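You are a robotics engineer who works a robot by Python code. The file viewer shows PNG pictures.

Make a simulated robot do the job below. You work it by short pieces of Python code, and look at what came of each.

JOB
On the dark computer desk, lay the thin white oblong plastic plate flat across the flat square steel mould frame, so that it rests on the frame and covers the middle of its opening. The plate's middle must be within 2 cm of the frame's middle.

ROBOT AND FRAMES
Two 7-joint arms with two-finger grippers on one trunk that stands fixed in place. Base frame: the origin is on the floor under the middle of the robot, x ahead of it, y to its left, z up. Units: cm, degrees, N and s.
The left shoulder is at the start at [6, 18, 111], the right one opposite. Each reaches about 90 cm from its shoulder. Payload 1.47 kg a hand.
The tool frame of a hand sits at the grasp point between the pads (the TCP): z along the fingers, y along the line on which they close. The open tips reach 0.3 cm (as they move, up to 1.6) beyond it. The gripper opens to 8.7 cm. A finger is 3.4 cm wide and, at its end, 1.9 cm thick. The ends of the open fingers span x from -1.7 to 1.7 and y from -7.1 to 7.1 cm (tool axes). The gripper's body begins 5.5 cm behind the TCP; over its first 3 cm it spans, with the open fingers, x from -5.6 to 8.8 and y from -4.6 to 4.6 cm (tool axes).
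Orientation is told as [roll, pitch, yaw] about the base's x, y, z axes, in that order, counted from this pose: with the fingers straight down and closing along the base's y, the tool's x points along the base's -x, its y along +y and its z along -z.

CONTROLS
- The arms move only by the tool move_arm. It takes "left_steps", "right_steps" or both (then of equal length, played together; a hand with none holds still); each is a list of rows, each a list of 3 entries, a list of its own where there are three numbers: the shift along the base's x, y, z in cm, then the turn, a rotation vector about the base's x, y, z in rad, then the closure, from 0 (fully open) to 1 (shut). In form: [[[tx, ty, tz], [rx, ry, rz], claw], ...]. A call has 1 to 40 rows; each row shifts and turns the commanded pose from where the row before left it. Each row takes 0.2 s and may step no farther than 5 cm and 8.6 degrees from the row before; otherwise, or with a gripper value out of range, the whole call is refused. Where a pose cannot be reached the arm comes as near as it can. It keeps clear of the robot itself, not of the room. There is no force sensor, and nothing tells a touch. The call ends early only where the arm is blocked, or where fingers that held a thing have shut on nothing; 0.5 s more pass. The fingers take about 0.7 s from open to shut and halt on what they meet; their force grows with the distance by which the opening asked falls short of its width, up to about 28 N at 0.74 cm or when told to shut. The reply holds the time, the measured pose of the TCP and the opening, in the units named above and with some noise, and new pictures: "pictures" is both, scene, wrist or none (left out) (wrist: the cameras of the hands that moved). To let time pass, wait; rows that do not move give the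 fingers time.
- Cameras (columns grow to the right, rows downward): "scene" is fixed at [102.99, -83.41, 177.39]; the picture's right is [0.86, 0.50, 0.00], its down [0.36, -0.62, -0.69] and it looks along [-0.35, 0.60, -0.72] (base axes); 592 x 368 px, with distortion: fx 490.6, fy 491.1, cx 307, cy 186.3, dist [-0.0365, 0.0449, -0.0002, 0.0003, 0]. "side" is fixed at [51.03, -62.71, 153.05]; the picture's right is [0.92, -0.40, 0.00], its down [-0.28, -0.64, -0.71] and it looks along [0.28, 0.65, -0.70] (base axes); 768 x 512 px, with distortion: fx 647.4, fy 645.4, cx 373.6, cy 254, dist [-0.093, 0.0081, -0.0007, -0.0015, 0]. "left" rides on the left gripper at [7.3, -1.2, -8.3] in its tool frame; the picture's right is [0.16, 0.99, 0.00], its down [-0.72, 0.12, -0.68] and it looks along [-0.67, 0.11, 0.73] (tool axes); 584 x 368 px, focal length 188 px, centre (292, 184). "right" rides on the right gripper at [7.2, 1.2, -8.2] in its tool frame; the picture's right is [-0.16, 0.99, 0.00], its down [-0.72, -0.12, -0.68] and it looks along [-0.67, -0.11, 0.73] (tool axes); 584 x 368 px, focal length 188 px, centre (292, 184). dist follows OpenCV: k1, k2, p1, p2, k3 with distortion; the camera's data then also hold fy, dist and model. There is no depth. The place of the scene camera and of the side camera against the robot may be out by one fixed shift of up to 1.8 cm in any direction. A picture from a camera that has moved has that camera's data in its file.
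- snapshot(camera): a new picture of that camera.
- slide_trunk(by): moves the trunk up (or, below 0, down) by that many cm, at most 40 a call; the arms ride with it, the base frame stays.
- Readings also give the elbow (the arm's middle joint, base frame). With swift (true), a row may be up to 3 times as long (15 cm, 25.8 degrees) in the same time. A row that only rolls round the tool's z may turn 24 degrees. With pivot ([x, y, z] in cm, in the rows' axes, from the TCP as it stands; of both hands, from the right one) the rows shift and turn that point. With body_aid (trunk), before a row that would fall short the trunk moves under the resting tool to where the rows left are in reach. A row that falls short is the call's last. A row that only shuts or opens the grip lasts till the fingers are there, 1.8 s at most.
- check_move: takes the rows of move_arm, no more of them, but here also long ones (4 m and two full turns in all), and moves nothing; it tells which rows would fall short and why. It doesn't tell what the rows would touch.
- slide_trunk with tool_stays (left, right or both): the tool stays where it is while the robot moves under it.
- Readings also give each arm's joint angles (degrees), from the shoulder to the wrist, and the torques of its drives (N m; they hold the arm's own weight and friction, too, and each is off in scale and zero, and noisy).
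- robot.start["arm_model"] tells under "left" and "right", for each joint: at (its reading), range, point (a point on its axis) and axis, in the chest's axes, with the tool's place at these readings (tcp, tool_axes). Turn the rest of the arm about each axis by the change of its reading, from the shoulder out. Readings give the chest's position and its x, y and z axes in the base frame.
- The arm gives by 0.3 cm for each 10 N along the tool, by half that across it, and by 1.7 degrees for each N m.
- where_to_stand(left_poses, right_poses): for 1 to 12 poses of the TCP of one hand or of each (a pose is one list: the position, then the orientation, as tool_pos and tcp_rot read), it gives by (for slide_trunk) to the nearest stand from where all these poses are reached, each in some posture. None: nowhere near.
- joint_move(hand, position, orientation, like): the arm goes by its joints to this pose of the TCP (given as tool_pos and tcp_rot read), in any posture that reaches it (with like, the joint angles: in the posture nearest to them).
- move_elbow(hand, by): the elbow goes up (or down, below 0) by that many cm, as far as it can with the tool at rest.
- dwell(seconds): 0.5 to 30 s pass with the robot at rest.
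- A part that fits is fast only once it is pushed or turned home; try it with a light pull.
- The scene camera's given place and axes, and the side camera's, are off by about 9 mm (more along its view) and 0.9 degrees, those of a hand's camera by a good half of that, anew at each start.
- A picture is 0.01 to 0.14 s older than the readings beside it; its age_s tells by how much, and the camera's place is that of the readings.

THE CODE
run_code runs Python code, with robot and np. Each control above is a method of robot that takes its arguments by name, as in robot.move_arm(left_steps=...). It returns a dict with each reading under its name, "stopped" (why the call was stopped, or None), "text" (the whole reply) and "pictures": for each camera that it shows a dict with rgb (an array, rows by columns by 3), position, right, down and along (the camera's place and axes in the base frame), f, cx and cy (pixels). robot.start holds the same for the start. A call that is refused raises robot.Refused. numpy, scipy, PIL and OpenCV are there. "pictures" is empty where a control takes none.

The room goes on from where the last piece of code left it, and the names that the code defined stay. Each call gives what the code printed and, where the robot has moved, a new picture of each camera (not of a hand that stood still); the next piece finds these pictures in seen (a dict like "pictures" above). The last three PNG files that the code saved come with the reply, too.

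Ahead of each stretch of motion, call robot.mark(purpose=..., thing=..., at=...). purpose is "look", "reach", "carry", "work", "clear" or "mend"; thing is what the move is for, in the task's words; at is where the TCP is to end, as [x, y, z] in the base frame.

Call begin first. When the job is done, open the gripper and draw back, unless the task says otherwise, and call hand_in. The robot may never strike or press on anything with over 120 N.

Request:
begin()

```text
The code runs in /workdir/runs/start0.
clock: 0.0
left_tool_pos: [59.24, 13.93, 114.48]
left_tcp_rot: [-0.1, 0.0, 0.0]
left_gripper_width: 8.67
left_joint angles: [-11.1, 31.0, 1.7, 81.5, -21.4, 73.2, 19.8]
left_joint torques: [-6.99, -17.27, 3.52, -7.31, -0.08, 0.1, -0.05]
left_elbow: [27.34, 23.81, 140.0]
right_tool_pos: [47.78, -33.31, 114.1]
right_tcp_rot: [0.0, 0.0, 0.0]
right_gripper_width: 8.69
right_joint angles: [2.8, 9.6, -7.2, 102.4, -20.4, 65.9, -1.8]
right_joint torques: [-4.17, -11.07, 4.13, -7.22, 0.05, 0.11, -0.06]
right_elbow: [15.99, -31.13, 143.67]
trunk travel left (down, up): [-10.9, 12.1]
chest position: [2.91, -0.01, 110.91]
chest axes: [[1.0, 0.0, 0.0], [0.0, 1.0, 0.0], [0.0, 0.0, 1.0]]
at 0 s; pictures: scene, right, left, side
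```

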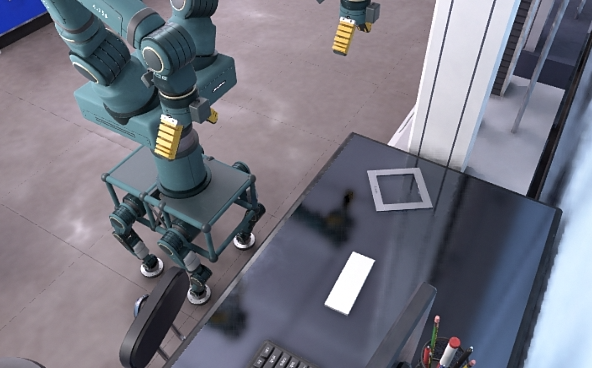

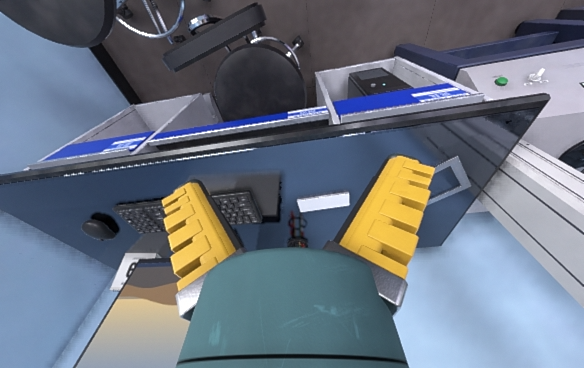

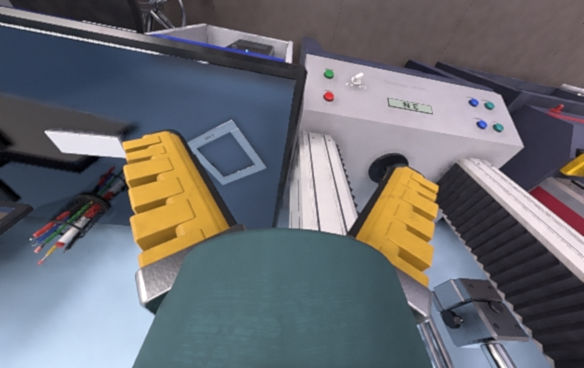

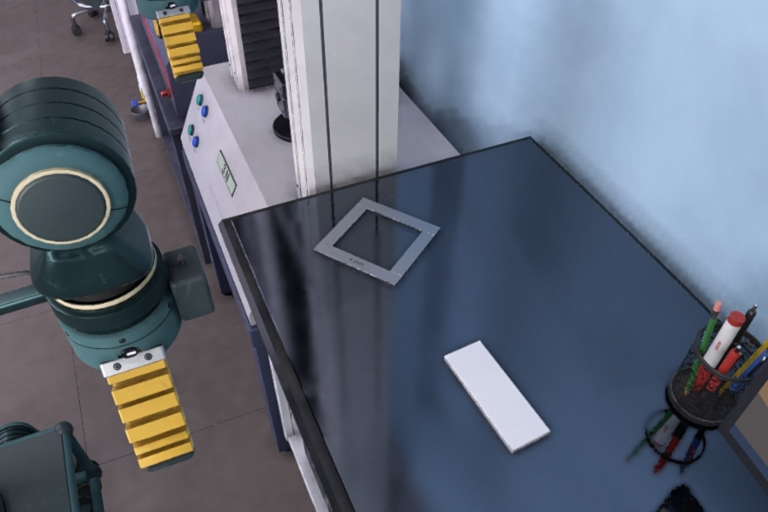

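```python
from PIL import Image
import cv2
print(robot.start.keys())
P=robot.start['pictures']
for k,v in P.items():
    print(k,{a:(b if a!='rgb' else b.shape) for a,b in v.items()})
def crop(img,box,s,name):
    im=Image.fromarray(img).crop(box)
    im=im.resize((im.width*s,im.height*s),Image.BICUBIC); im.save(name)
crop(P['side']['rgb'],(420,320,580,470),6,'a.png')
crop(P['side']['rgb'],(300,180,460,300),6,'b.png')
crop(P['scene']['rgb'],(310,150,450,330),6,'c.png')
print(robot.start['arm_model'])
```

```text
dict_keys(['stopped', 'text', 'clock', 'left_tool_pos', 'left_tcp_rot', 'left_gripper_width', 'left_joint angles', 'left_joint torques', 'left_elbow', 'right_tool_pos', 'right_tcp_rot', 'right_gripper_width', 'right_joint angles', 'right_joint torques', 'right_elbow', 'trunk travel left (down, up)', 'chest position', 'chest axes', 'pictures', 'arm_model'])
scene {'position': array([102.99, -83.41, 177.39]), 'right': array([0.8634, 0.5045, 0.    ]), 'down': array([ 0.3648, -0.6244, -0.6907]), 'along': array([-0.3485,  0.5964, -0.7231]), 'f': 490.6, 'cx': 307.0, 'cy': 186.3, 'fy': 491.1, 'dist': array([-0.0365,  0.0449, -0.0002,  0.0003,  0.    ]), 'model': 'radial', 'age_s': 0.084, 'rgb': (368, 592, 3)}
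right {'position': array([ 40.69, -32.21, 122.35]), 'right': array([ 1.593e-01,  9.872e-01, -3.000e-04]), 'down': array([ 0.7234, -0.1164,  0.6805]), 'along': array([ 0.6718, -0.1087, -0.7327]), 'f': 187.9, 'cx': 292.0, 'cy': 184.0, 'age_s': 0.048, 'rgb': (368, 584, 3)}
left {'position': array([ 51.9 ,  12.71, 122.78]), 'right': array([-1.588e-01,  9.873e-01, -3.000e-04]), 'down': array([0.7231, 0.1165, 0.6808]), 'along': array([ 0.6723,  0.1079, -0.7324]), 'f': 187.9, 'cx': 292.0, 'cy': 184.0, 'age_s': 0.034, 'rgb': (368, 584, 3)}
side {'position': array([ 51.03, -62.71, 153.05]), 'right': array([ 0.9176, -0.3974,  0.    ]), 'down': array([-0.2791, -0.6444, -0.712 ]), 'along': array([ 0.283 ,  0.6533, -0.7022]), 'f': 647.4, 'cx': 373.6, 'cy': 254.0, 'fy': 645.4, 'dist': array([-0.093 ,  0.0081, -0.0007, -0.0015,  0.    ]), 'model': 'radial', 'age_s': 0.073, 'rgb': (512, 768, 3)}
{'left': {'at': [-11.1, 31.03, 1.68, 81.45, -21.37, 73.24, 19.83], 'range': [[-129.0, 129.0], [-84.0, 118.0], [-147.0, 147.0], [2.0, 147.0], [-164.0, 164.0], [-115.0, 115.0], [-172.0, 172.0]], 'point': [[3.0, 12.29, -15.56], [3.0, 17.97, 0.0], [8.52, 20.16, 9.16], [24.55, 23.92, 28.97], [35.64, 21.38, 29.22], [56.22, 13.95, 22.63], [56.22, 13.95, 15.63]], 'axis': [[0.0, 0.3429, 0.9394], [0.1926, 0.9218, -0.3365], [-0.5058, -0.2006, -0.839], [0.2172, 0.9117, -0.3489], [-0.9008, 0.3249, 0.2882], [0.3393, 0.9407, 0.0001], [-0.0001, 0.0, 1.0]], 'slides': [False, False, False, False, False, False, False], 'tcp': [56.23, 13.95, 3.39], 'tool_axes': [[-1.0, 0.0, -0.0001], [0.0, 1.0, 0.0], [0.0001, 0.0, -1.0]]}, 'right': {'at': [2.8, 9.56, -7.19, 102.43, -20.39, 65.93, -1.82], 'range': [[-129.0, 129.0], [-84.0, 118.0], [-147.0, 147.0], [2.0, 147.0], [-164.0, 164.0], [-115.0, 115.0], [-172.0, 172.0]], 'point':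 [[3.0, -12.29, -15.56], [3.0, -17.97, 0.0], [4.81, -21.75, 10.09], [12.68, -30.95, 32.82], [23.88, -32.62, 31.64], [44.74, -33.28, 22.32], [44.74, -33.28, 15.32]], 'axis': [[0.0, 0.3429, -0.9394], [0.0489, 0.9382, 0.3425], [0.1658, -0.3458, 0.9236], [0.1718, 0.9323, 0.3182], [0.9126, -0.029, -0.4078], [0.0318, 0.9995, 0.0], [0.0, 0.0, -1.0]], 'slides': [False, False, False, False, False, False, False], 'tcp': [44.74, -33.28, 3.08], 'tool_axes': [[-1.0, 0.0, 0.0], [0.0, 1.0, 0.0], [0.0, 0.0, -1.0]]}}
at 0 s; pictures: a.png, b.png, c.png
```

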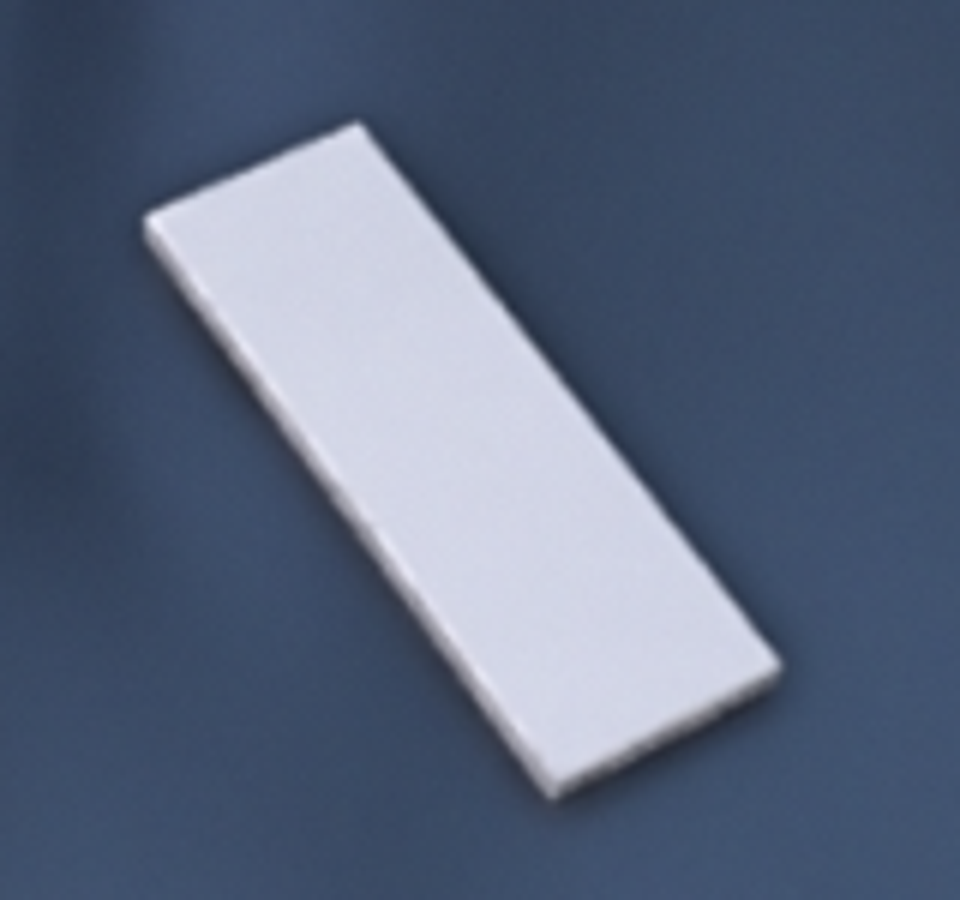

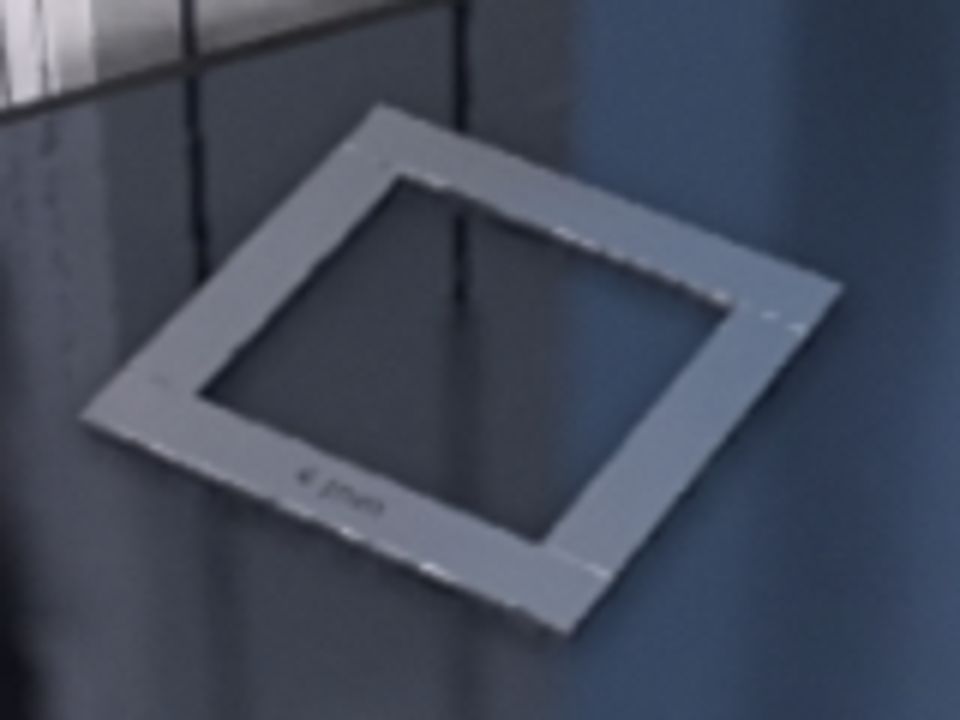

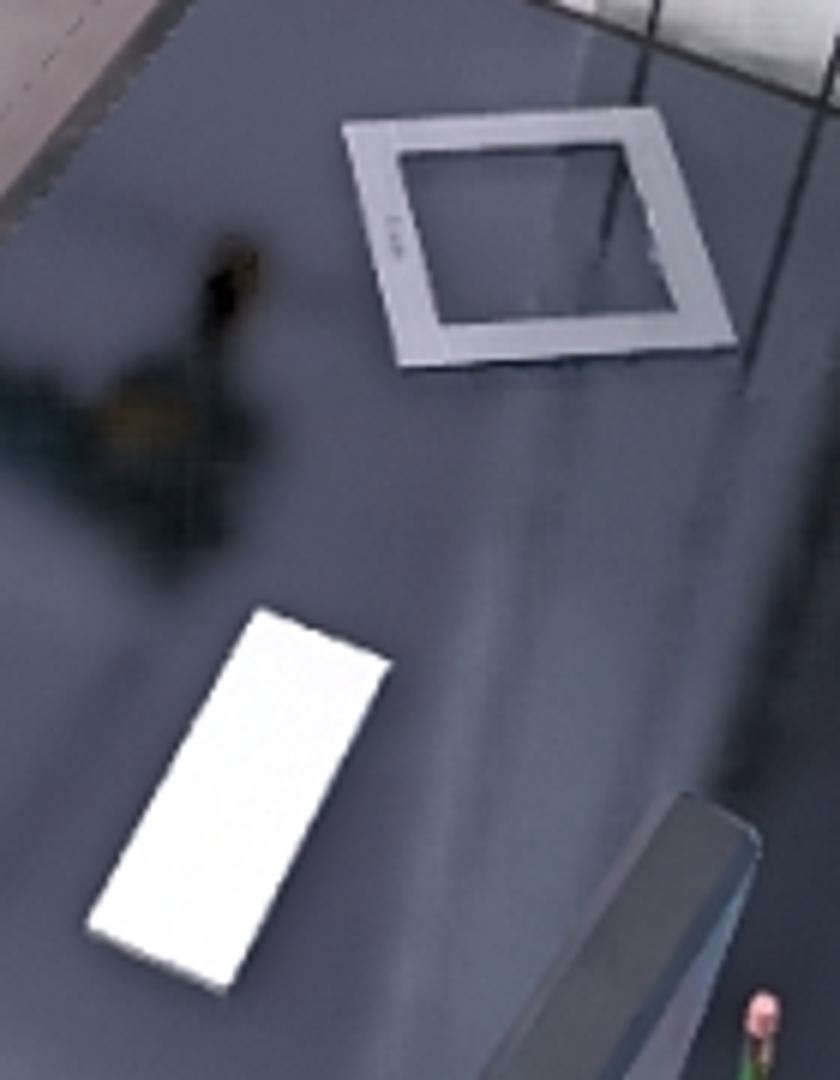

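```python
crop(P['right']['rgb'],(280,140,490,230),6,'a.png')
crop(P['left']['rgb'],(30,100,290,200),5,'b.png')
def ray(cam,uv):
    fx=cam['f']; fy=cam.get('fy',fx)
    K=np.array([[fx,0,cam['cx']],[0,fy,cam['cy']],[0,0,1]])
    d=cam.get('dist',np.zeros(5))
    p=cv2.undistortPoints(np.array([[uv]],float),K,np.array(d,float))[0,0]
    r=p[0]*np.array(cam['right'])+p[1]*np.array(cam['down'])+np.array(cam['along'])
    return np.array(cam['position'],float), r/np.linalg.norm(r)
def tri(rs):
    A=np.zeros((3,3));b=np.zeros(3)
    for o,r in rs:
        M=np.eye(3)-np.outer(r,r);A+=M;b+=M@o
    x=np.linalg.solve(A,b)
    return x,[np.linalg.norm(np.cross(x-o,r)) for o,r in rs]
def onz(cam,uv,z):
    o,r=ray(cam,uv);return o+r*(z-o[2])/r[2]
def c2(p,o,s): return (o[0]+p[0]/s,o[1]+p[1]/s)
# order: plate: far-left(-x,+y), (+x,+y), (+x,-y), (-x,-y)
side_pl=[c2(p,(420,320),6) for p in [(144,218),(359,121),(783,663),(553,787)]]
scene_pl=[c2(p,(310,150),6) for p in [(259,607),(392,662),(225,988),(87,922)]]
side_fr=[c2(p,(300,180),6) for p in [(80,415),(380,102),(845,287),(567,632)]]
scene_fr=[c2(p,(310,150),6) for p in [(342,124),(655,107),(738,345),(399,366)]]
for a,b in zip(side_pl+side_fr,scene_pl+scene_fr):
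    print(tri([ray(P['side'],a),ray(P['scene'],b)]))
```

```text
(array([ 78.63877322, -21.21127926,  86.75716011]), [np.float64(0.2251834582393084), np.float64(0.2251834582393149)])
(array([ 84.05132866, -20.89829136,  86.78680121]), [np.float64(0.14852885218971626), np.float64(0.14852885218970646)])
(array([ 84.83895592, -35.97002516,  86.95863128]), [np.float64(0.01895433697699485), np.float64(0.018954336976998172)])
(array([ 79.50304043, -36.18857711,  86.80199138]), [np.float64(0.15772180846813424), np.float64(0.15772180846814796)])
(array([70.11729887,  3.99256995, 86.59240884]), [np.float64(0.29088158393682967), np.float64(0.2908815839368373)])
(array([81.59124021, 12.1695888 , 86.51536873]), [np.float64(0.20311572014759632), np.float64(0.20311572014759346)])
(array([89.67072634,  0.72470796, 86.44983672]), [np.float64(0.22807268140343193), np.float64(0.22807268140343628)])
(array([78.11192414, -7.37776644, 86.49344597]), [np.float64(0.23464556495086286), np.float64(0.23464556495087302)])
at 0 s; pictures: a.png, b.png
```

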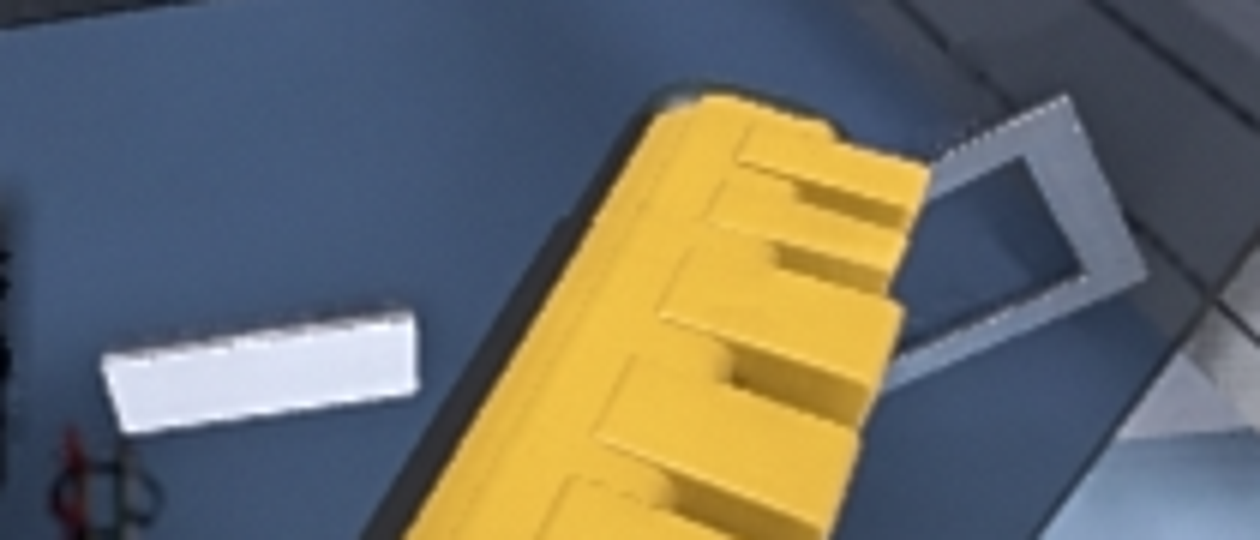

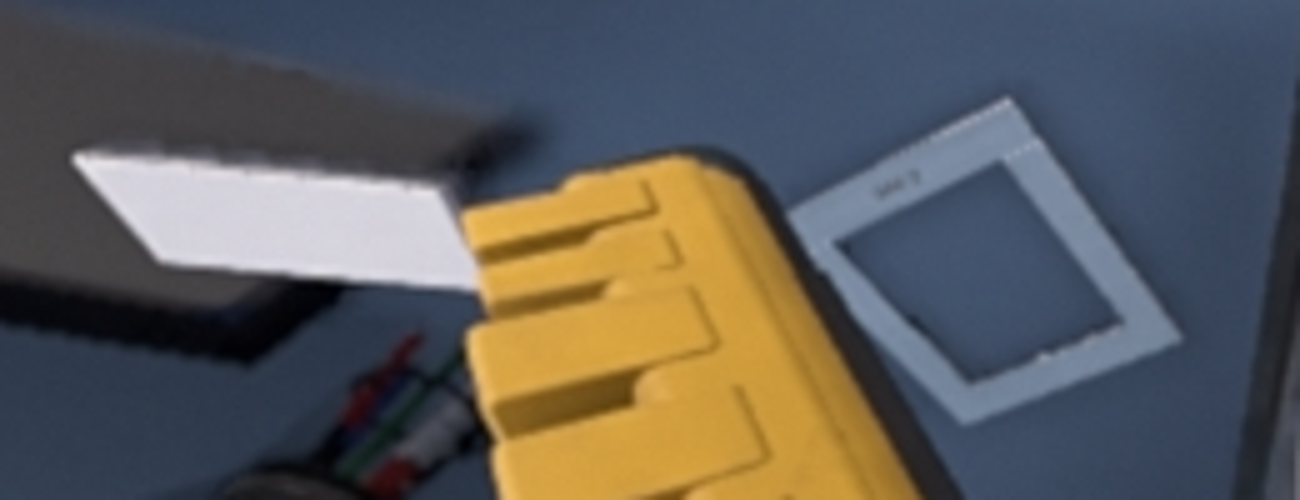

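```python
from scipy.optimize import least_squares
from scipy.spatial.transform import Rotation as R
np.set_printoptions(precision=2,suppress=True)
obs=[] # (cam dict, camname, pt index, uv)
for i,p in enumerate(side_pl+side_fr): obs.append((P['side'],'side',i,p))
for i,p in enumerate(scene_pl+scene_fr): obs.append((P['scene'],'scene',i,p))
for i,p in {0:(414,316),1:(417,393),2:(123,433),3:(102,360),4:(1067,96),5:(1148,276)}.items(): obs.append((P['right'],'right',i,c2(p,(280,140),6)))
for i,p in {0:(441,185),2:(160,262),3:(72,156),4:(1009,98),5:(1183,339),6:(968,425),7:(787,213)}.items(): obs.append((P['left'],'left',i,c2(p,(30,100),5)))
def proj(cam,X,dp=np.zeros(6)):
    Rm=np.array([cam['right'],cam['down'],cam['along']])
    xc=Rm@(np.array(X)-cam['position'])-dp[:3]
    xc=R.from_rotvec(dp[3:]).apply(xc)
    x,y=xc[0]/xc[2],xc[1]/xc[2]
    k1,k2,p1,p2,k3=cam.get('dist',np.zeros(5))
    r2=x*x+y*y; f=1+k1*r2+k2*r2*r2
    xd=x*f+2*p1*x*y+p2*(r2+2*x*x); yd=y*f+p1*(r2+2*y*y)+2*p2*x*y
    return np.array([cam['cx']+cam['f']*xd,cam['cy']+cam.get('fy',cam['f'])*yd])
names=['side','scene','right','left']
def rect(c,a,w,l,z):
    u=np.array([np.cos(a),np.sin(a)]);v=np.array([-u[1],u[0]])
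    return [np.r_[c+sx*u*w/2+sy*v*l/2,z] for sx,sy in [(-1,1),(1,1),(1,-1),(-1,-1)]]
def pts(q): return rect(q[0:2],q[2],q[3],q[4],q[5])+rect(q[6:8],q[8],q[9],q[9],q[10])
def res(q):
    X=pts(q);r=[]
    for cam,n,i,uv in obs:
        k=11+6*names.index(n)
        r+=list((proj(cam,X[i],q[k:k+6])-uv)/0.5)
    for j,n in enumerate(names):
        k=11+6*j
        s=(1.1,0.009) if j<2 else (0.3,0.006)
        r+=list(q[k:k+3]/s[0])+list(q[k+3:k+6]/s[1])
    r.append((q[5]-q[10]-0.2)/0.3)
    return np.array(r)
q0=np.r_[81.7,-28.5,0.05,5.4,15,86.8,80,2.4,0.61,14,86.5,np.zeros(24)]
s=least_squares(res,q0);q=s.x
sd=np.sqrt(np.diag(np.linalg.inv(s.jac.T@s.jac)))
print(q[:11],np.degrees(q[[2,8]]));print(sd[:11]);print(q[11:].reshape(4,6)*[1,1,1,57,57,57]);print(s.cost)
print(robot.where_to_stand(right_poses=[[81.7,-28.5,87,0,0,-87],[80,2.4,87,0,0,-55]]))
print(robot.where_to_stand(right_poses=[[81.7,-28.5,87,0,0,93],[80,2.4,87,0,0,35]]))
print(robot.where_to_stand(right_poses=[[81.7,-28.5,87,0,0,93],[80,2.4,87,0,0,125]]))
```

```text
[ 82.74 -29.4    0.06   5.45  14.94  85.11  81.06   1.61   0.61  13.93
  84.48] [ 3.18 34.75]
[0.39 0.29 0.   0.07 0.12 0.44 0.38 0.29 0.   0.12 0.45]
[[ 0.99  0.54  0.91  0.49 -0.2  -0.36]
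 [ 0.14  0.96  0.83  0.66 -0.19 -0.25]
 [-0.05 -0.36 -0.45 -0.46 -0.2   0.21]
 [-0.1   0.4   0.26  0.08 -0.36  0.29]]
48.73506778948343
{'stopped': None, 'text': 'by: None', 'by': None, 'pictures': {}}
{'stopped': None, 'text': 'by: None', 'by': None, 'pictures': {}}
{'stopped': None, 'text': 'by: None', 'by': None, 'pictures': {}}
at 0 s; pictures: scene, side
```

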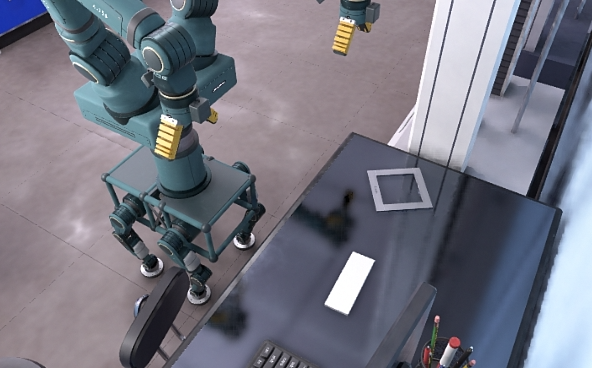

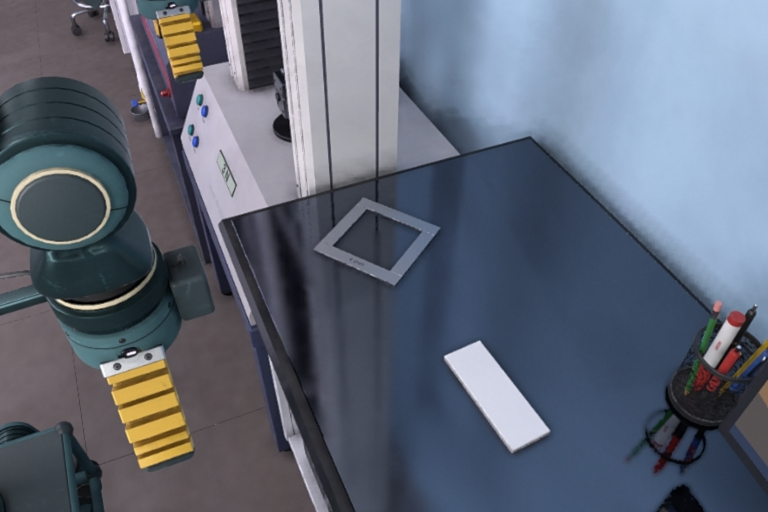

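```python
crop(P['side']['rgb'],(0,220,240,490),4,'a.png')
crop(P['scene']['rgb'],(120,40,240,170),8,'b.png')
crop(P['right']['rgb'],(140,130,460,330),4,'c.png')
R0=np.diag([-1.,1,-1])
def Rt(psi,t,roll=0): # base rotation from the reference pose
    return R.from_euler('z',psi,degrees=True)*R.from_euler('x',roll,degrees=True)*R.from_euler('y',-t,degrees=True)
def rpy(r): return list(r.as_euler('xyz',degrees=True))
for name,p,psi in [('hook',[86.5,-25.5,86.9],-5),('place',[81.5,2,87.0],35),('grasp',[79.5,-31.5,86.5],-45)]:
    for t in [20,25,30,33,36,39,42,45]:
        print(name,t,robot.where_to_stand(right_poses=[p+rpy(Rt(psi,t))])['text'])
```

```text
hook 20 by: None
hook 25 by: None
hook 30 by: None
hook 33 by: None
hook 36 by: None
hook 39 by: None
hook 42 by: None
hook 45 by: None
place 20 by: None
place 25 by: None
place 30 by: None
place 33 by: None
place 36 by: None
place 39 by: -10.0
place 42 by: -10.0
place 45 by: -10.0
grasp 20 by: None
grasp 25 by: None
grasp 30 by: None
grasp 33 by: -10.0
grasp 36 by: -10.0
grasp 39 by: -10.0
grasp 42 by: -10.0
grasp 45 by: -10.0
at 0 s; pictures: scene, side, a.png, b.png, c.png
```

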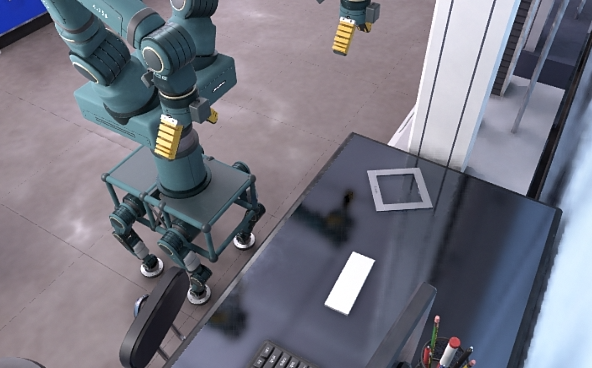

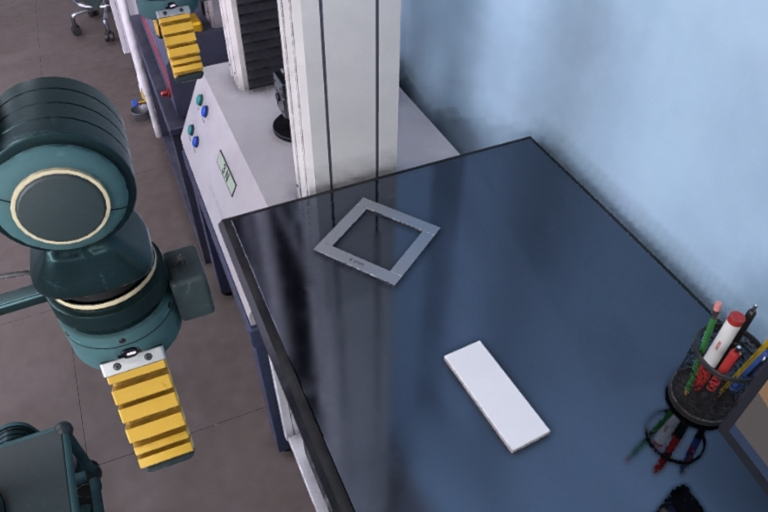

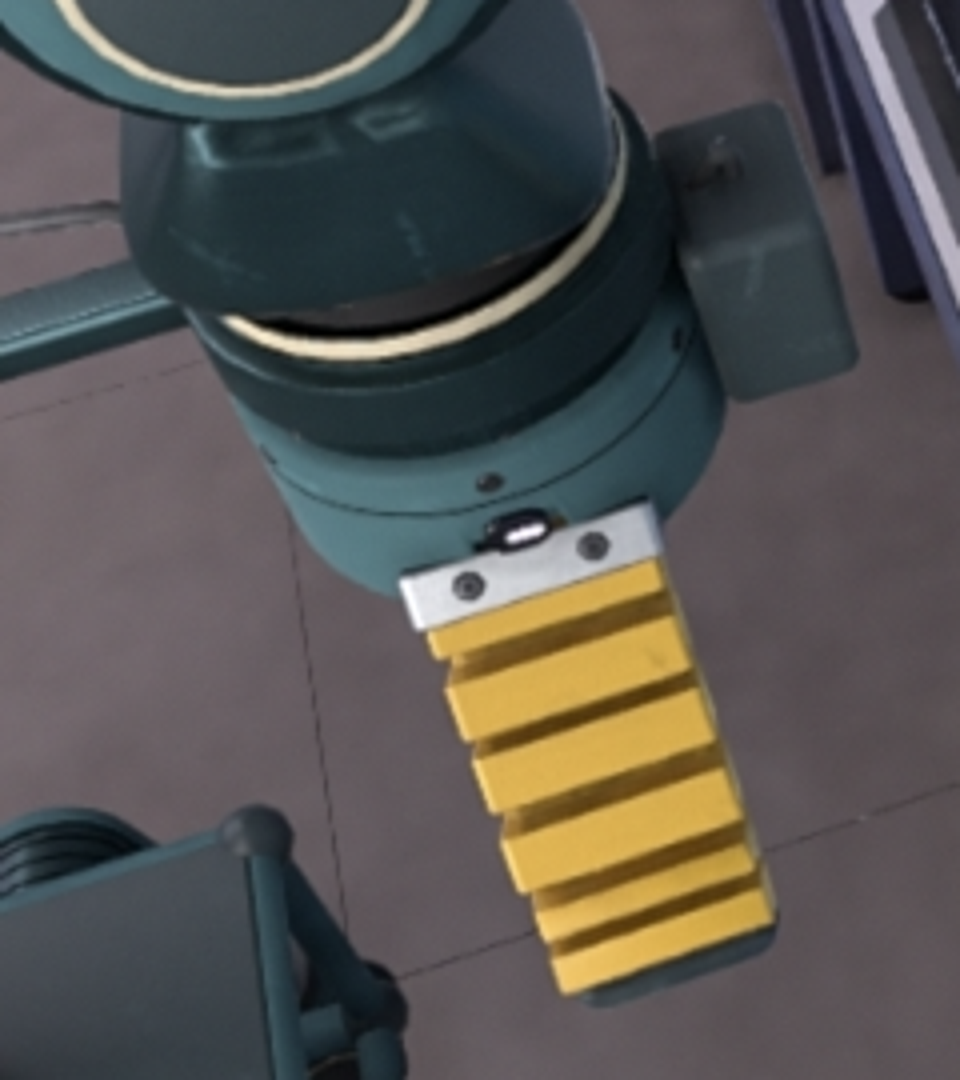

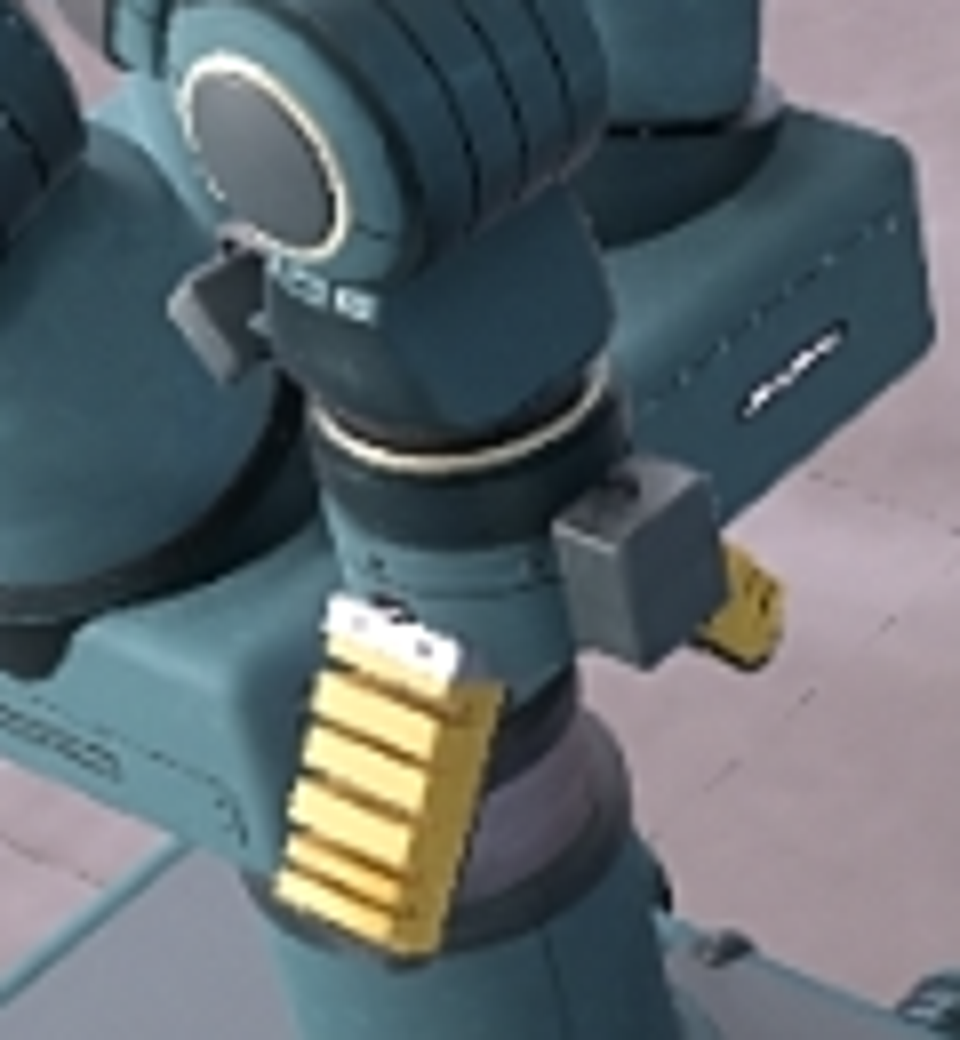

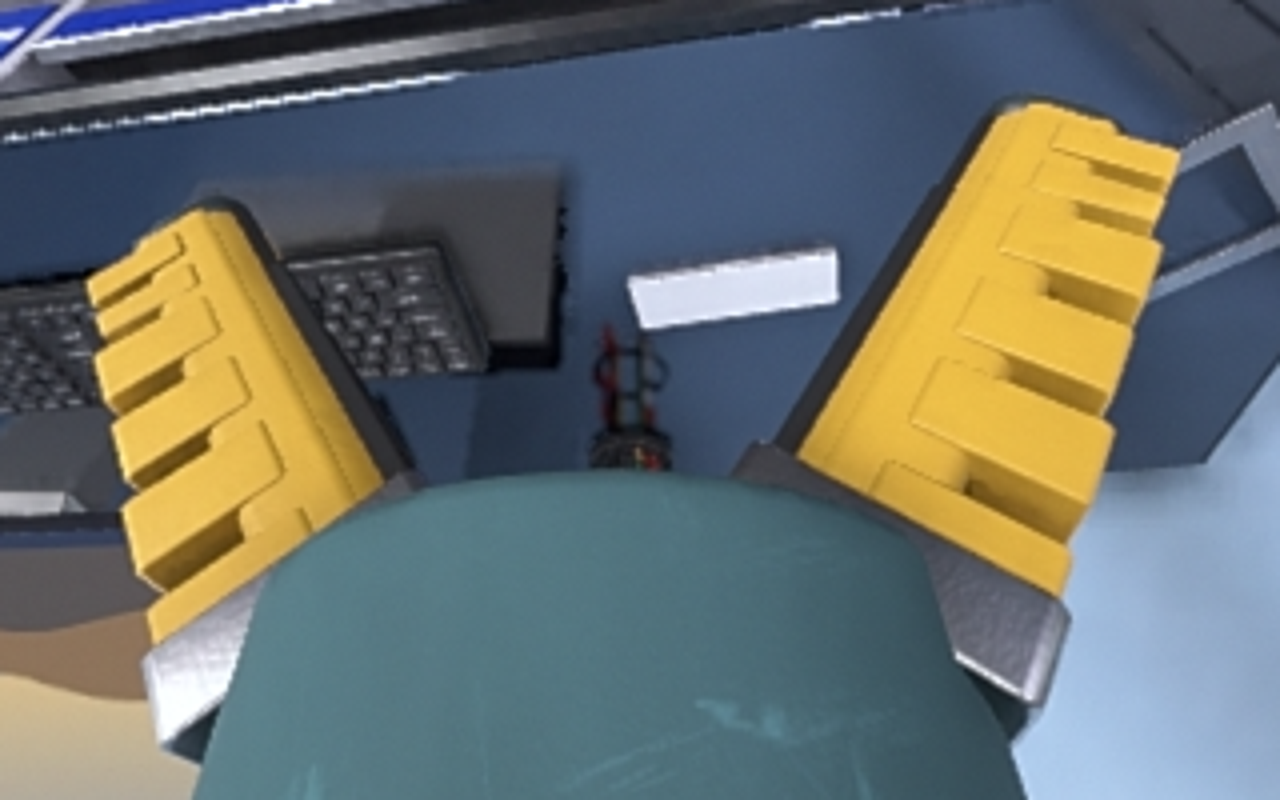

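```python
cam=P['right'];tcp=np.array(robot.start['right_tool_pos'])
def onx(uv,xt):
    o,r=ray(cam,uv);o=R0@(o-tcp);r=R0@r
    return o+r*(xt-o[0])/r[0]
for nm,p in [('L pad base',(772,445)),('L pad mid',(940,183)),('L pad tip',(995,108)),('L tip top',(1030,95)),('L outer tip',(1180,150)),('L outer base',(1065,597)),('R pad base',(400,472)),('R pad tip',(246,207)),('R tip top',(215,196)),('R outer tip',(86,278)),('R outer base',(153,645))]:
    print(nm,onx(c2(p,(140,130),4),1.7),onx(c2(p,(140,130),4),1.4))
p0=tcp.copy()
for name,p,psi in [('hook',[86.5,-25.5,96.9],-5),('place',[81.5,2,97.0],35)]:
    for t in [27,30,33,36,39,42,45]:
        r=robot.check_move(right_steps=[[list(np.array(p)-p0),list(Rt(psi,t).as_rotvec()),0]])
        w=np.array(p)+Rt(psi,t).apply([0,0,19.24])
        print(name,t,round(np.linalg.norm(w-[5.91,-17.98,110.91]),2),r['text'])
```

```text
L pad base [ 1.7   1.51 -5.19] [ 1.4   1.54 -5.02]
L pad mid [ 1.7   3.62 -2.46] [ 1.4   3.76 -2.14]
L pad tip [ 1.7   4.55 -1.36] [ 1.4   4.75 -0.98]
L tip top [ 1.7   4.98 -1.21] [ 1.4   5.2  -0.82]
L outer tip [ 1.7   5.92 -2.39] [ 1.4   6.19 -2.07]
L outer base [ 1.7   3.15 -6.41] [ 1.4   3.27 -6.31]
R pad base [ 1.7  -1.5  -5.16] [ 1.4  -1.64 -4.99]
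R pad tip [ 1.7  -4.26 -1.44] [ 1.4  -4.55 -1.06]
R tip top [ 1.7  -4.79 -1.14] [ 1.4  -5.12 -0.75]
R outer tip [ 1.7  -5.88 -2.38] [ 1.4  -6.27 -2.05]
R outer base [ 1.7  -3.11 -6.37] [ 1.4  -3.35 -6.27]
hook 27 72.27 right hand would fall short: row 1 (row 1: the arm is stretched; short by 2.5 cm and 2.0 degrees; no clear posture reaches the last pose from here; it does with the tool turned by [-3.0, -30.0, 0.0] degrees about the base axes; with body_aid the robot looks for a place from which the rows are in reach)
hook 30 71.37 right hand would fall short: row 1 (row 1: the arm is stretched; short by 1.2 cm and 1.0 degrees; no clear posture reaches the last pose from here; it does with the tool turned by [-3.0, -30.0, 0.0] degrees about the base axes; with body_aid the robot looks for a place from which the rows are in reach)
hook 33 70.49 every row is in reach
hook 36 69.65 every row is in reach
hook 39 68.84 every row is in reach
hook 42 68.07 every row is in reach
hook 45 67.34 every row is in reach
place 27 70.13 every row is in reach
place 30 69.29 every row is in reach
place 33 68.48 every row is in reach
place 36 67.71 every row is in reach
place 39 66.96 every row is in reach
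place 42 66.25 every row is in reach
place 45 65.59 every row is in reach
at 0 s; pictures: scene, side
```

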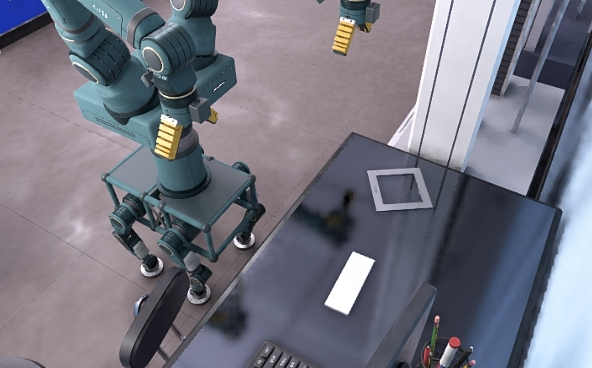

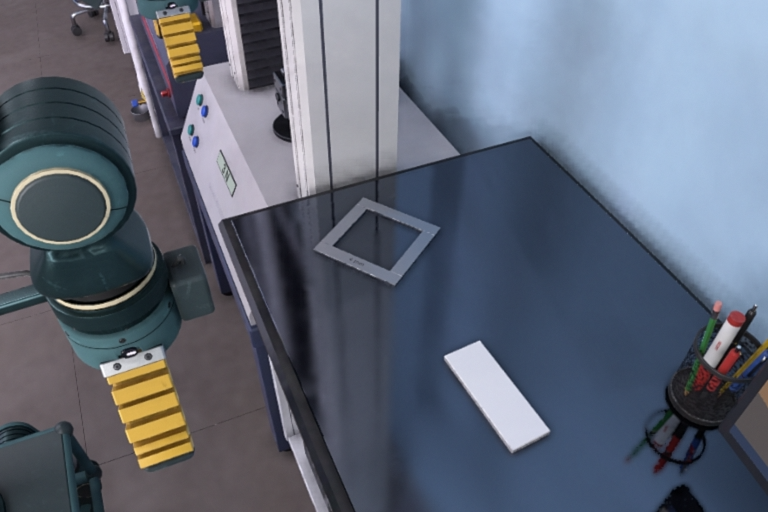

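```python
def avg(camname,n=6,verbose=False):
    ims=[];ps=[];rs=[]
    for i in range(n):
        r=robot.snapshot(camera=camname);c=r['pictures'][camname];ims.append(c['rgb'].astype(float));ps.append([c[k] for k in('position','right','down','along')]);rs.append(r)
        if verbose: print(r['text'].replace('\n',' | ')[:600],c['position'])
    c=dict(c);c['rgbf']=np.mean(ims,0);c['rgb']=c['rgbf'].round().astype(np.uint8)
    m=np.mean(ps,0)
    for k,v in zip(('position','right','down','along'),m): c[k]=v
    return c
V0={k:avg(k,6,k=='right') for k in names}
def grid(img,box,s,name,step=10):
    from PIL import ImageDraw
    im=Image.fromarray(img).crop(box);im=im.resize((im.width*s,im.height*s),Image.BICUBIC);im.save(name);return im
crop(V0['side']['rgb'],(130,0,230,90),10,'a.png')
crop(V0['scene']['rgb'],(315,0,395,65),12,'b.png')
crop(V0['left']['rgb'],(110,110,450,330),4,'c.png')
```

```text
taken [ 40.69 -32.21 122.35]
taken [ 40.69 -32.21 122.35]
taken [ 40.69 -32.21 122.35]
taken [ 40.69 -32.21 122.35]
taken [ 40.69 -32.21 122.35]
taken [ 40.69 -32.21 122.35]
at 0 s; pictures: a.png, b.png, c.png
```

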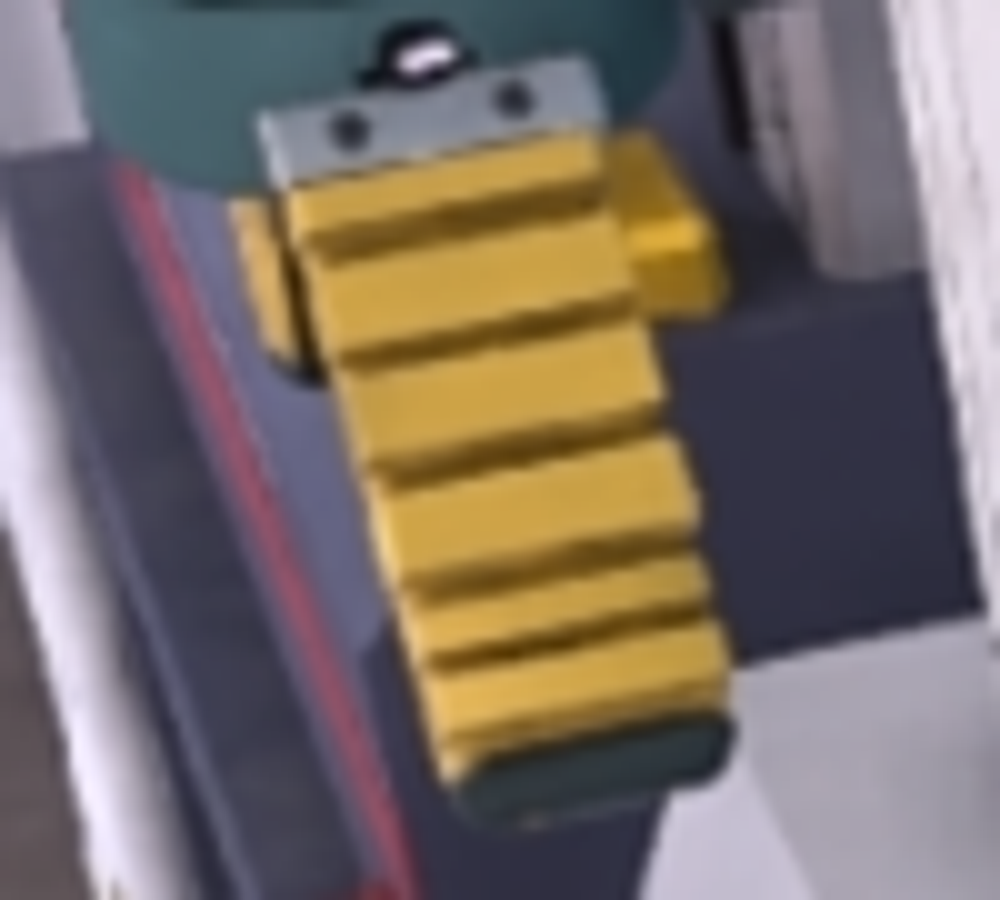

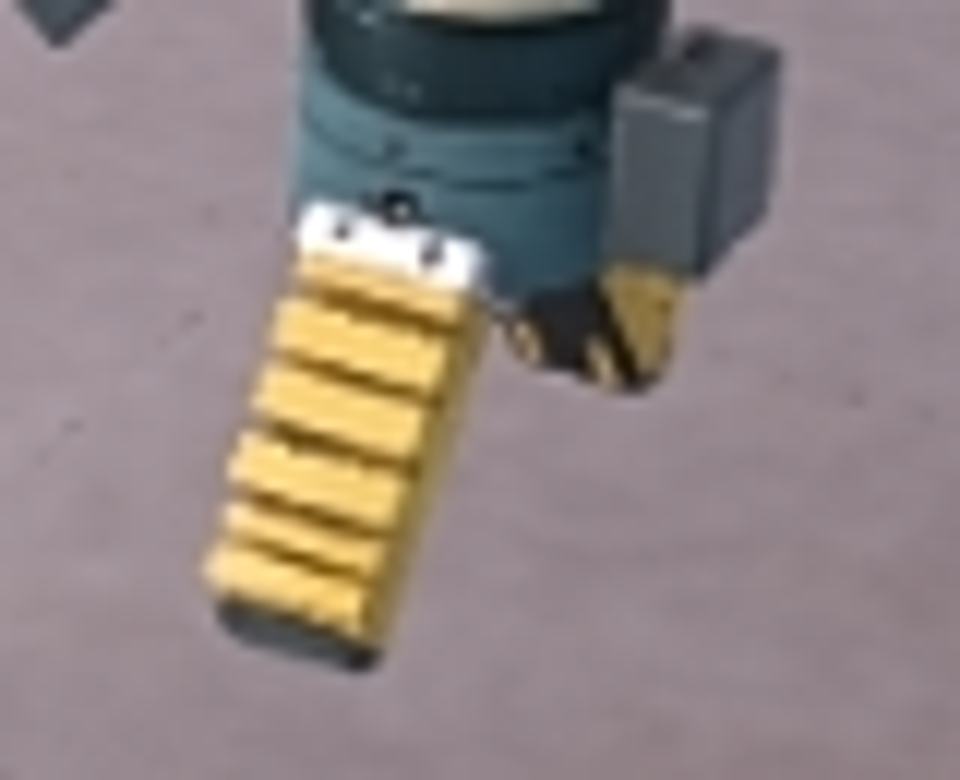

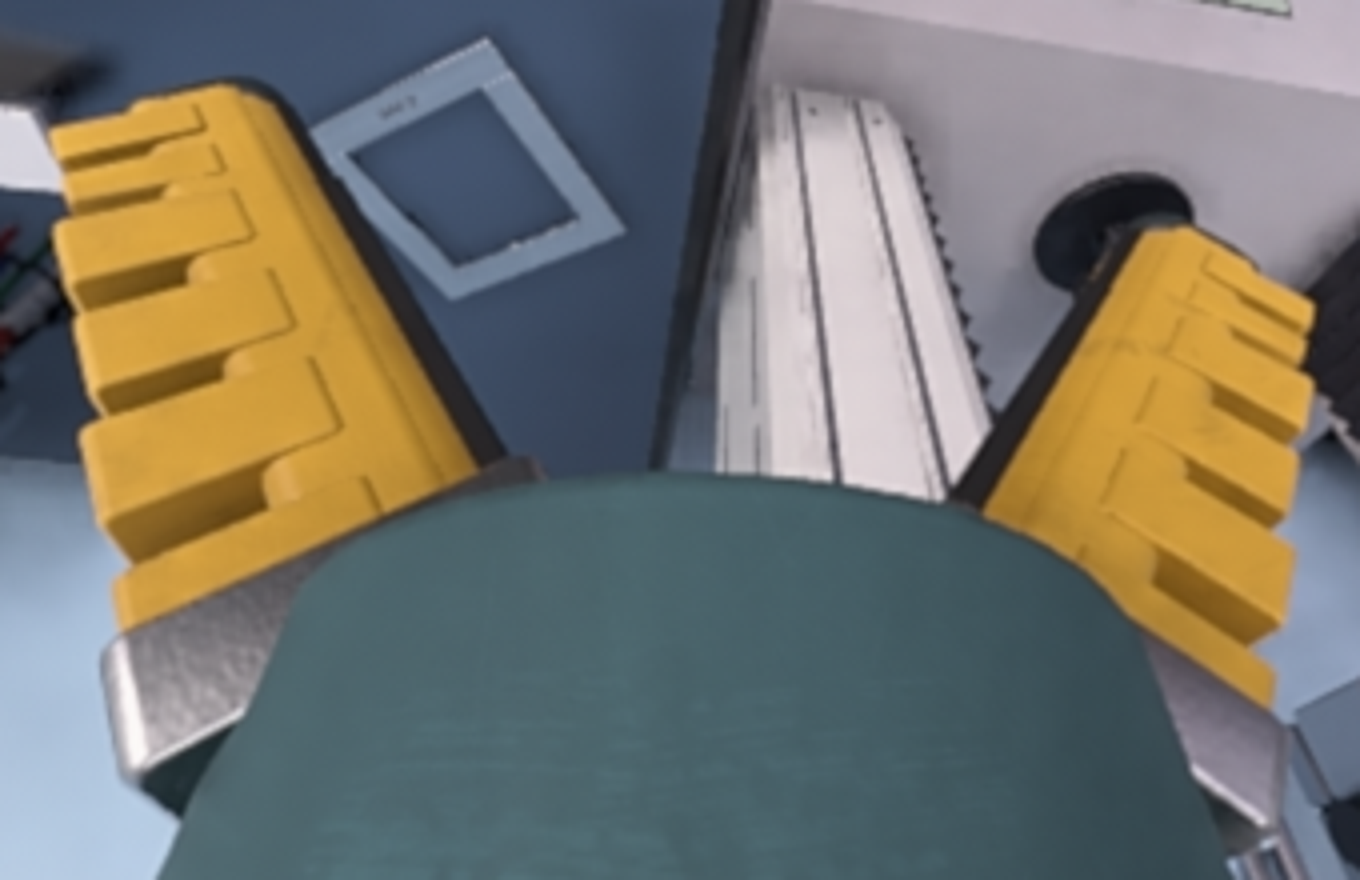

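```python
from scipy.ndimage import map_coordinates
def pose_of(r,h): return (np.array(r[h+'_tool_pos'],float),R.from_euler('xyz',r[h+'_tcp_rot'],degrees=True).as_matrix()@R0)
poses={'r0':pose_of(robot.start,'right'),'l0':pose_of(robot.start,'left')}
views={'side':(V0['side'],'side',None),'scene':(V0['scene'],'scene',None),'r0':(V0['right'],'right','r0'),'l0':(V0['left'],'left','l0')}
O=[] # view, point spec, uv, sigma
for cam_,n,i,uv in obs:
    v={'right':'r0','left':'l0'}.get(n,n)
    O.append((v,('pl0',i) if i<4 else ('fr',i-4),uv,0.5))
def addf(v,pose,f,sx,sy,p,box,s,sg=0.8): O.append((v,('tool',pose,f,sx,sy),c2(p,box,s),sg))
for v,pose,box,s,d in [('side','r0',(0,220),4,{'screw':[(468,586),(593,545)],'otip':[(563,995),(775,918)],'obase':[(428,632),(662,557)]}),
    ('scene','r0',(120,40),8,{'screw':[(357,622),(423,650)],'otip':[(275,888),(390,945)]}),
    ('side','l0',(130,0),10,{'screw':[(349,131),(513,99)],'otip':[(440,742),(730,680)],'obase':[(288,190),(598,130)]}),
    ('scene','l0',(315,0),12,{'screw':[(345,229),(433,252)],'otip':[(205,580),(362,625)]})]:
    for f,(a,b) in d.items():
        addf(v,pose,f,1,-1,a,box,s,0.4 if f=='screw' else 0.9);addf(v,pose,f,-1,-1,b,box,s,0.4 if f=='screw' else 0.9)
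for v,box,d in [('r0',(140,130),{'otip':[(86,278),(1180,150)],'obase':[(153,645),(1065,597)]}),('l0',(110,110),{'otip':[(50,130),(1315,305)],'obase':[(122,632),(1270,708)]})]:
    for f,(a,b) in d.items():
        addf(v,v,f,1,-1,a,box,4);addf(v,v,f,1,1,b,box,4)
# parameters: name -> (init/prior mean, sigma)
PR={'pl0':([82.7,-29.4,0.055],[50,50,1]),'pdim':([5.45,15],[5,5]),'desk':([84.5],[20]),'pth':([0.5],[0.12]),'fth':([0.35],[0.1]),'fr':([81,1.6,0.61,14,10],[50,50,1,5,5]),
 'screw':([0.9,3.5,-6.7],[2,2,2]),'otip':([1.68,7.05,-1.3],[0.05,0.08,0.3]),'obase':([1.68,3.7,-6.2],[0.05,2,2])}
for n in names: PR['c_'+n]=([0]*6,[1.1,1.1,1.4,.011,.011,.011] if n in('side','scene') else [.4,.4,.55,.007,.007,.007])
def addpose(k,p): poses[k]=p;PR['p_'+k]=([0]*6,[.06]*3+[.002]*3)
for k in list(poses): addpose(k,poses[k])
def point(Q,sp):
    if sp[0]=='tool':
        p,M=poses[sp[1]];d=Q['p_'+sp[1]]
        return p+d[:3]+R.from_rotvec(d[3:]).apply(M@(Q[sp[2]]*[sp[3],sp[4],1]))
    if sp[0]=='fr': f=Q['fr'];return rect(f[:2],f[2],f[3],f[3],Q['desk'][0]+Q['fth'][0])[sp[1]]
    if sp[0]=='fri': f=Q['fr'];return rect(f[:2],f[2],f[4],f[4],Q['desk'][0]+Q['fth'][0])[sp[1]]
    if sp[0]=='pt': return Q[sp[1]]
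    f=Q[sp[0]];return rect(f[:2],f[2],*Q['pdim'],Q['desk'][0]+(Q['pth'][0] if sp[1]<4 else 0))[sp[1]%4]
def vproj(Q,v,X):
    cam,n,pk=views[v]
    if pk:
        p,M=poses[pk];d=Q['p_'+pk];X=p+R.from_rotvec(-d[3:]).apply(X-p-d[:3])
    return proj(cam,X,Q['c_'+n])
def solve(show=True):
    ks=list(PR);m=np.concatenate([PR[k][0] for k in ks]).astype(float);sg=np.concatenate([PR[k][1] for k in ks])
    idx=np.cumsum([0]+[len(PR[k][0]) for k in ks])
    un=lambda x:{k:x[idx[i]:idx[i+1]] for i,k in enumerate(ks)}
    def rs(x):
        Q=un(x)
        return np.concatenate([(vproj(Q,v,point(Q,sp))-uv)/s for v,sp,uv,s in O]+[(x-m)/sg])
    s=least_squares(rs,m,x_scale=np.minimum(sg,1));Q=un(s.x);S=un(np.sqrt(np.diag(np.linalg.inv(s.jac.T@s.jac))))
    if show:
        for k in ks:
            sc=np.array([1,1,1,57.3,57.3,57.3]) if k[:2] in('c_','p_') else (np.array([1,1,57.3,1,1])[:len(Q[k])] if k[:2] in('pl','fr') else 1)
            print(k,Q[k]*sc,'+-',S[k]*sc)
        print('cost',s.cost,'n',2*len(O))
        for v,sp,uv,sg_ in O:
            e=vproj(Q,v,point(Q,sp))-uv
            if np.linalg.norm(e)>2.2*sg_: print('  big',v,sp,e)
    return Q
Q=solve()
```

```text
pl0 [ 82.45 -29.17   3.27] +- [0.16 0.11 0.21]
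pdim [ 5.43 14.97] +- [0.05 0.07]
desk [84.84] +- [0.28]
pth [0.65] +- [0.09]
fth [0.25] +- [0.08]
fr [80.64  1.78 34.85 13.89 10.  ] +- [0.15 0.11 0.21 0.06 5.  ]
screw [ 0.93  3.64 -6.95] +- [0.01 0.09 0.22]
otip [ 1.66  7.31 -1.37] +- [0.03 0.05 0.21]
obase [ 1.75  3.81 -6.36] +- [0.03 0.05 0.21]
c_side [ 1.21  0.67  0.63  0.16  0.2  -0.43] +- [0.15 0.2  0.23 0.12 0.14 0.13]
c_scene [ 0.16  1.05  0.86  0.36 -0.08 -0.07] +- [0.45 0.41 0.38 0.22 0.23 0.14]
c_right [-0.04 -0.64 -1.13 -0.18 -0.24  0.14] +- [0.03 0.15 0.17 0.19 0.14 0.13]
c_left [0.2  0.37 0.37 0.05 0.05 0.45] +- [0.03 0.15 0.17 0.2  0.15 0.12]
p_r0 [-0.    0.03  0.04  0.02  0.01  0.01] +- [0.06 0.06 0.06 0.1  0.11 0.11]
p_l0 [ 0.   -0.03 -0.03  0.05 -0.    0.01] +- [0.06 0.06 0.06 0.1  0.11 0.1 ]
cost 68.82501040879019 n 114
  big l0 ('fr', 0) [ 1.63 -0.18]
  big l0 ('fr', 3) [-3.03  1.76]
at 0 s; pictures: none, as the robot has not moved
```

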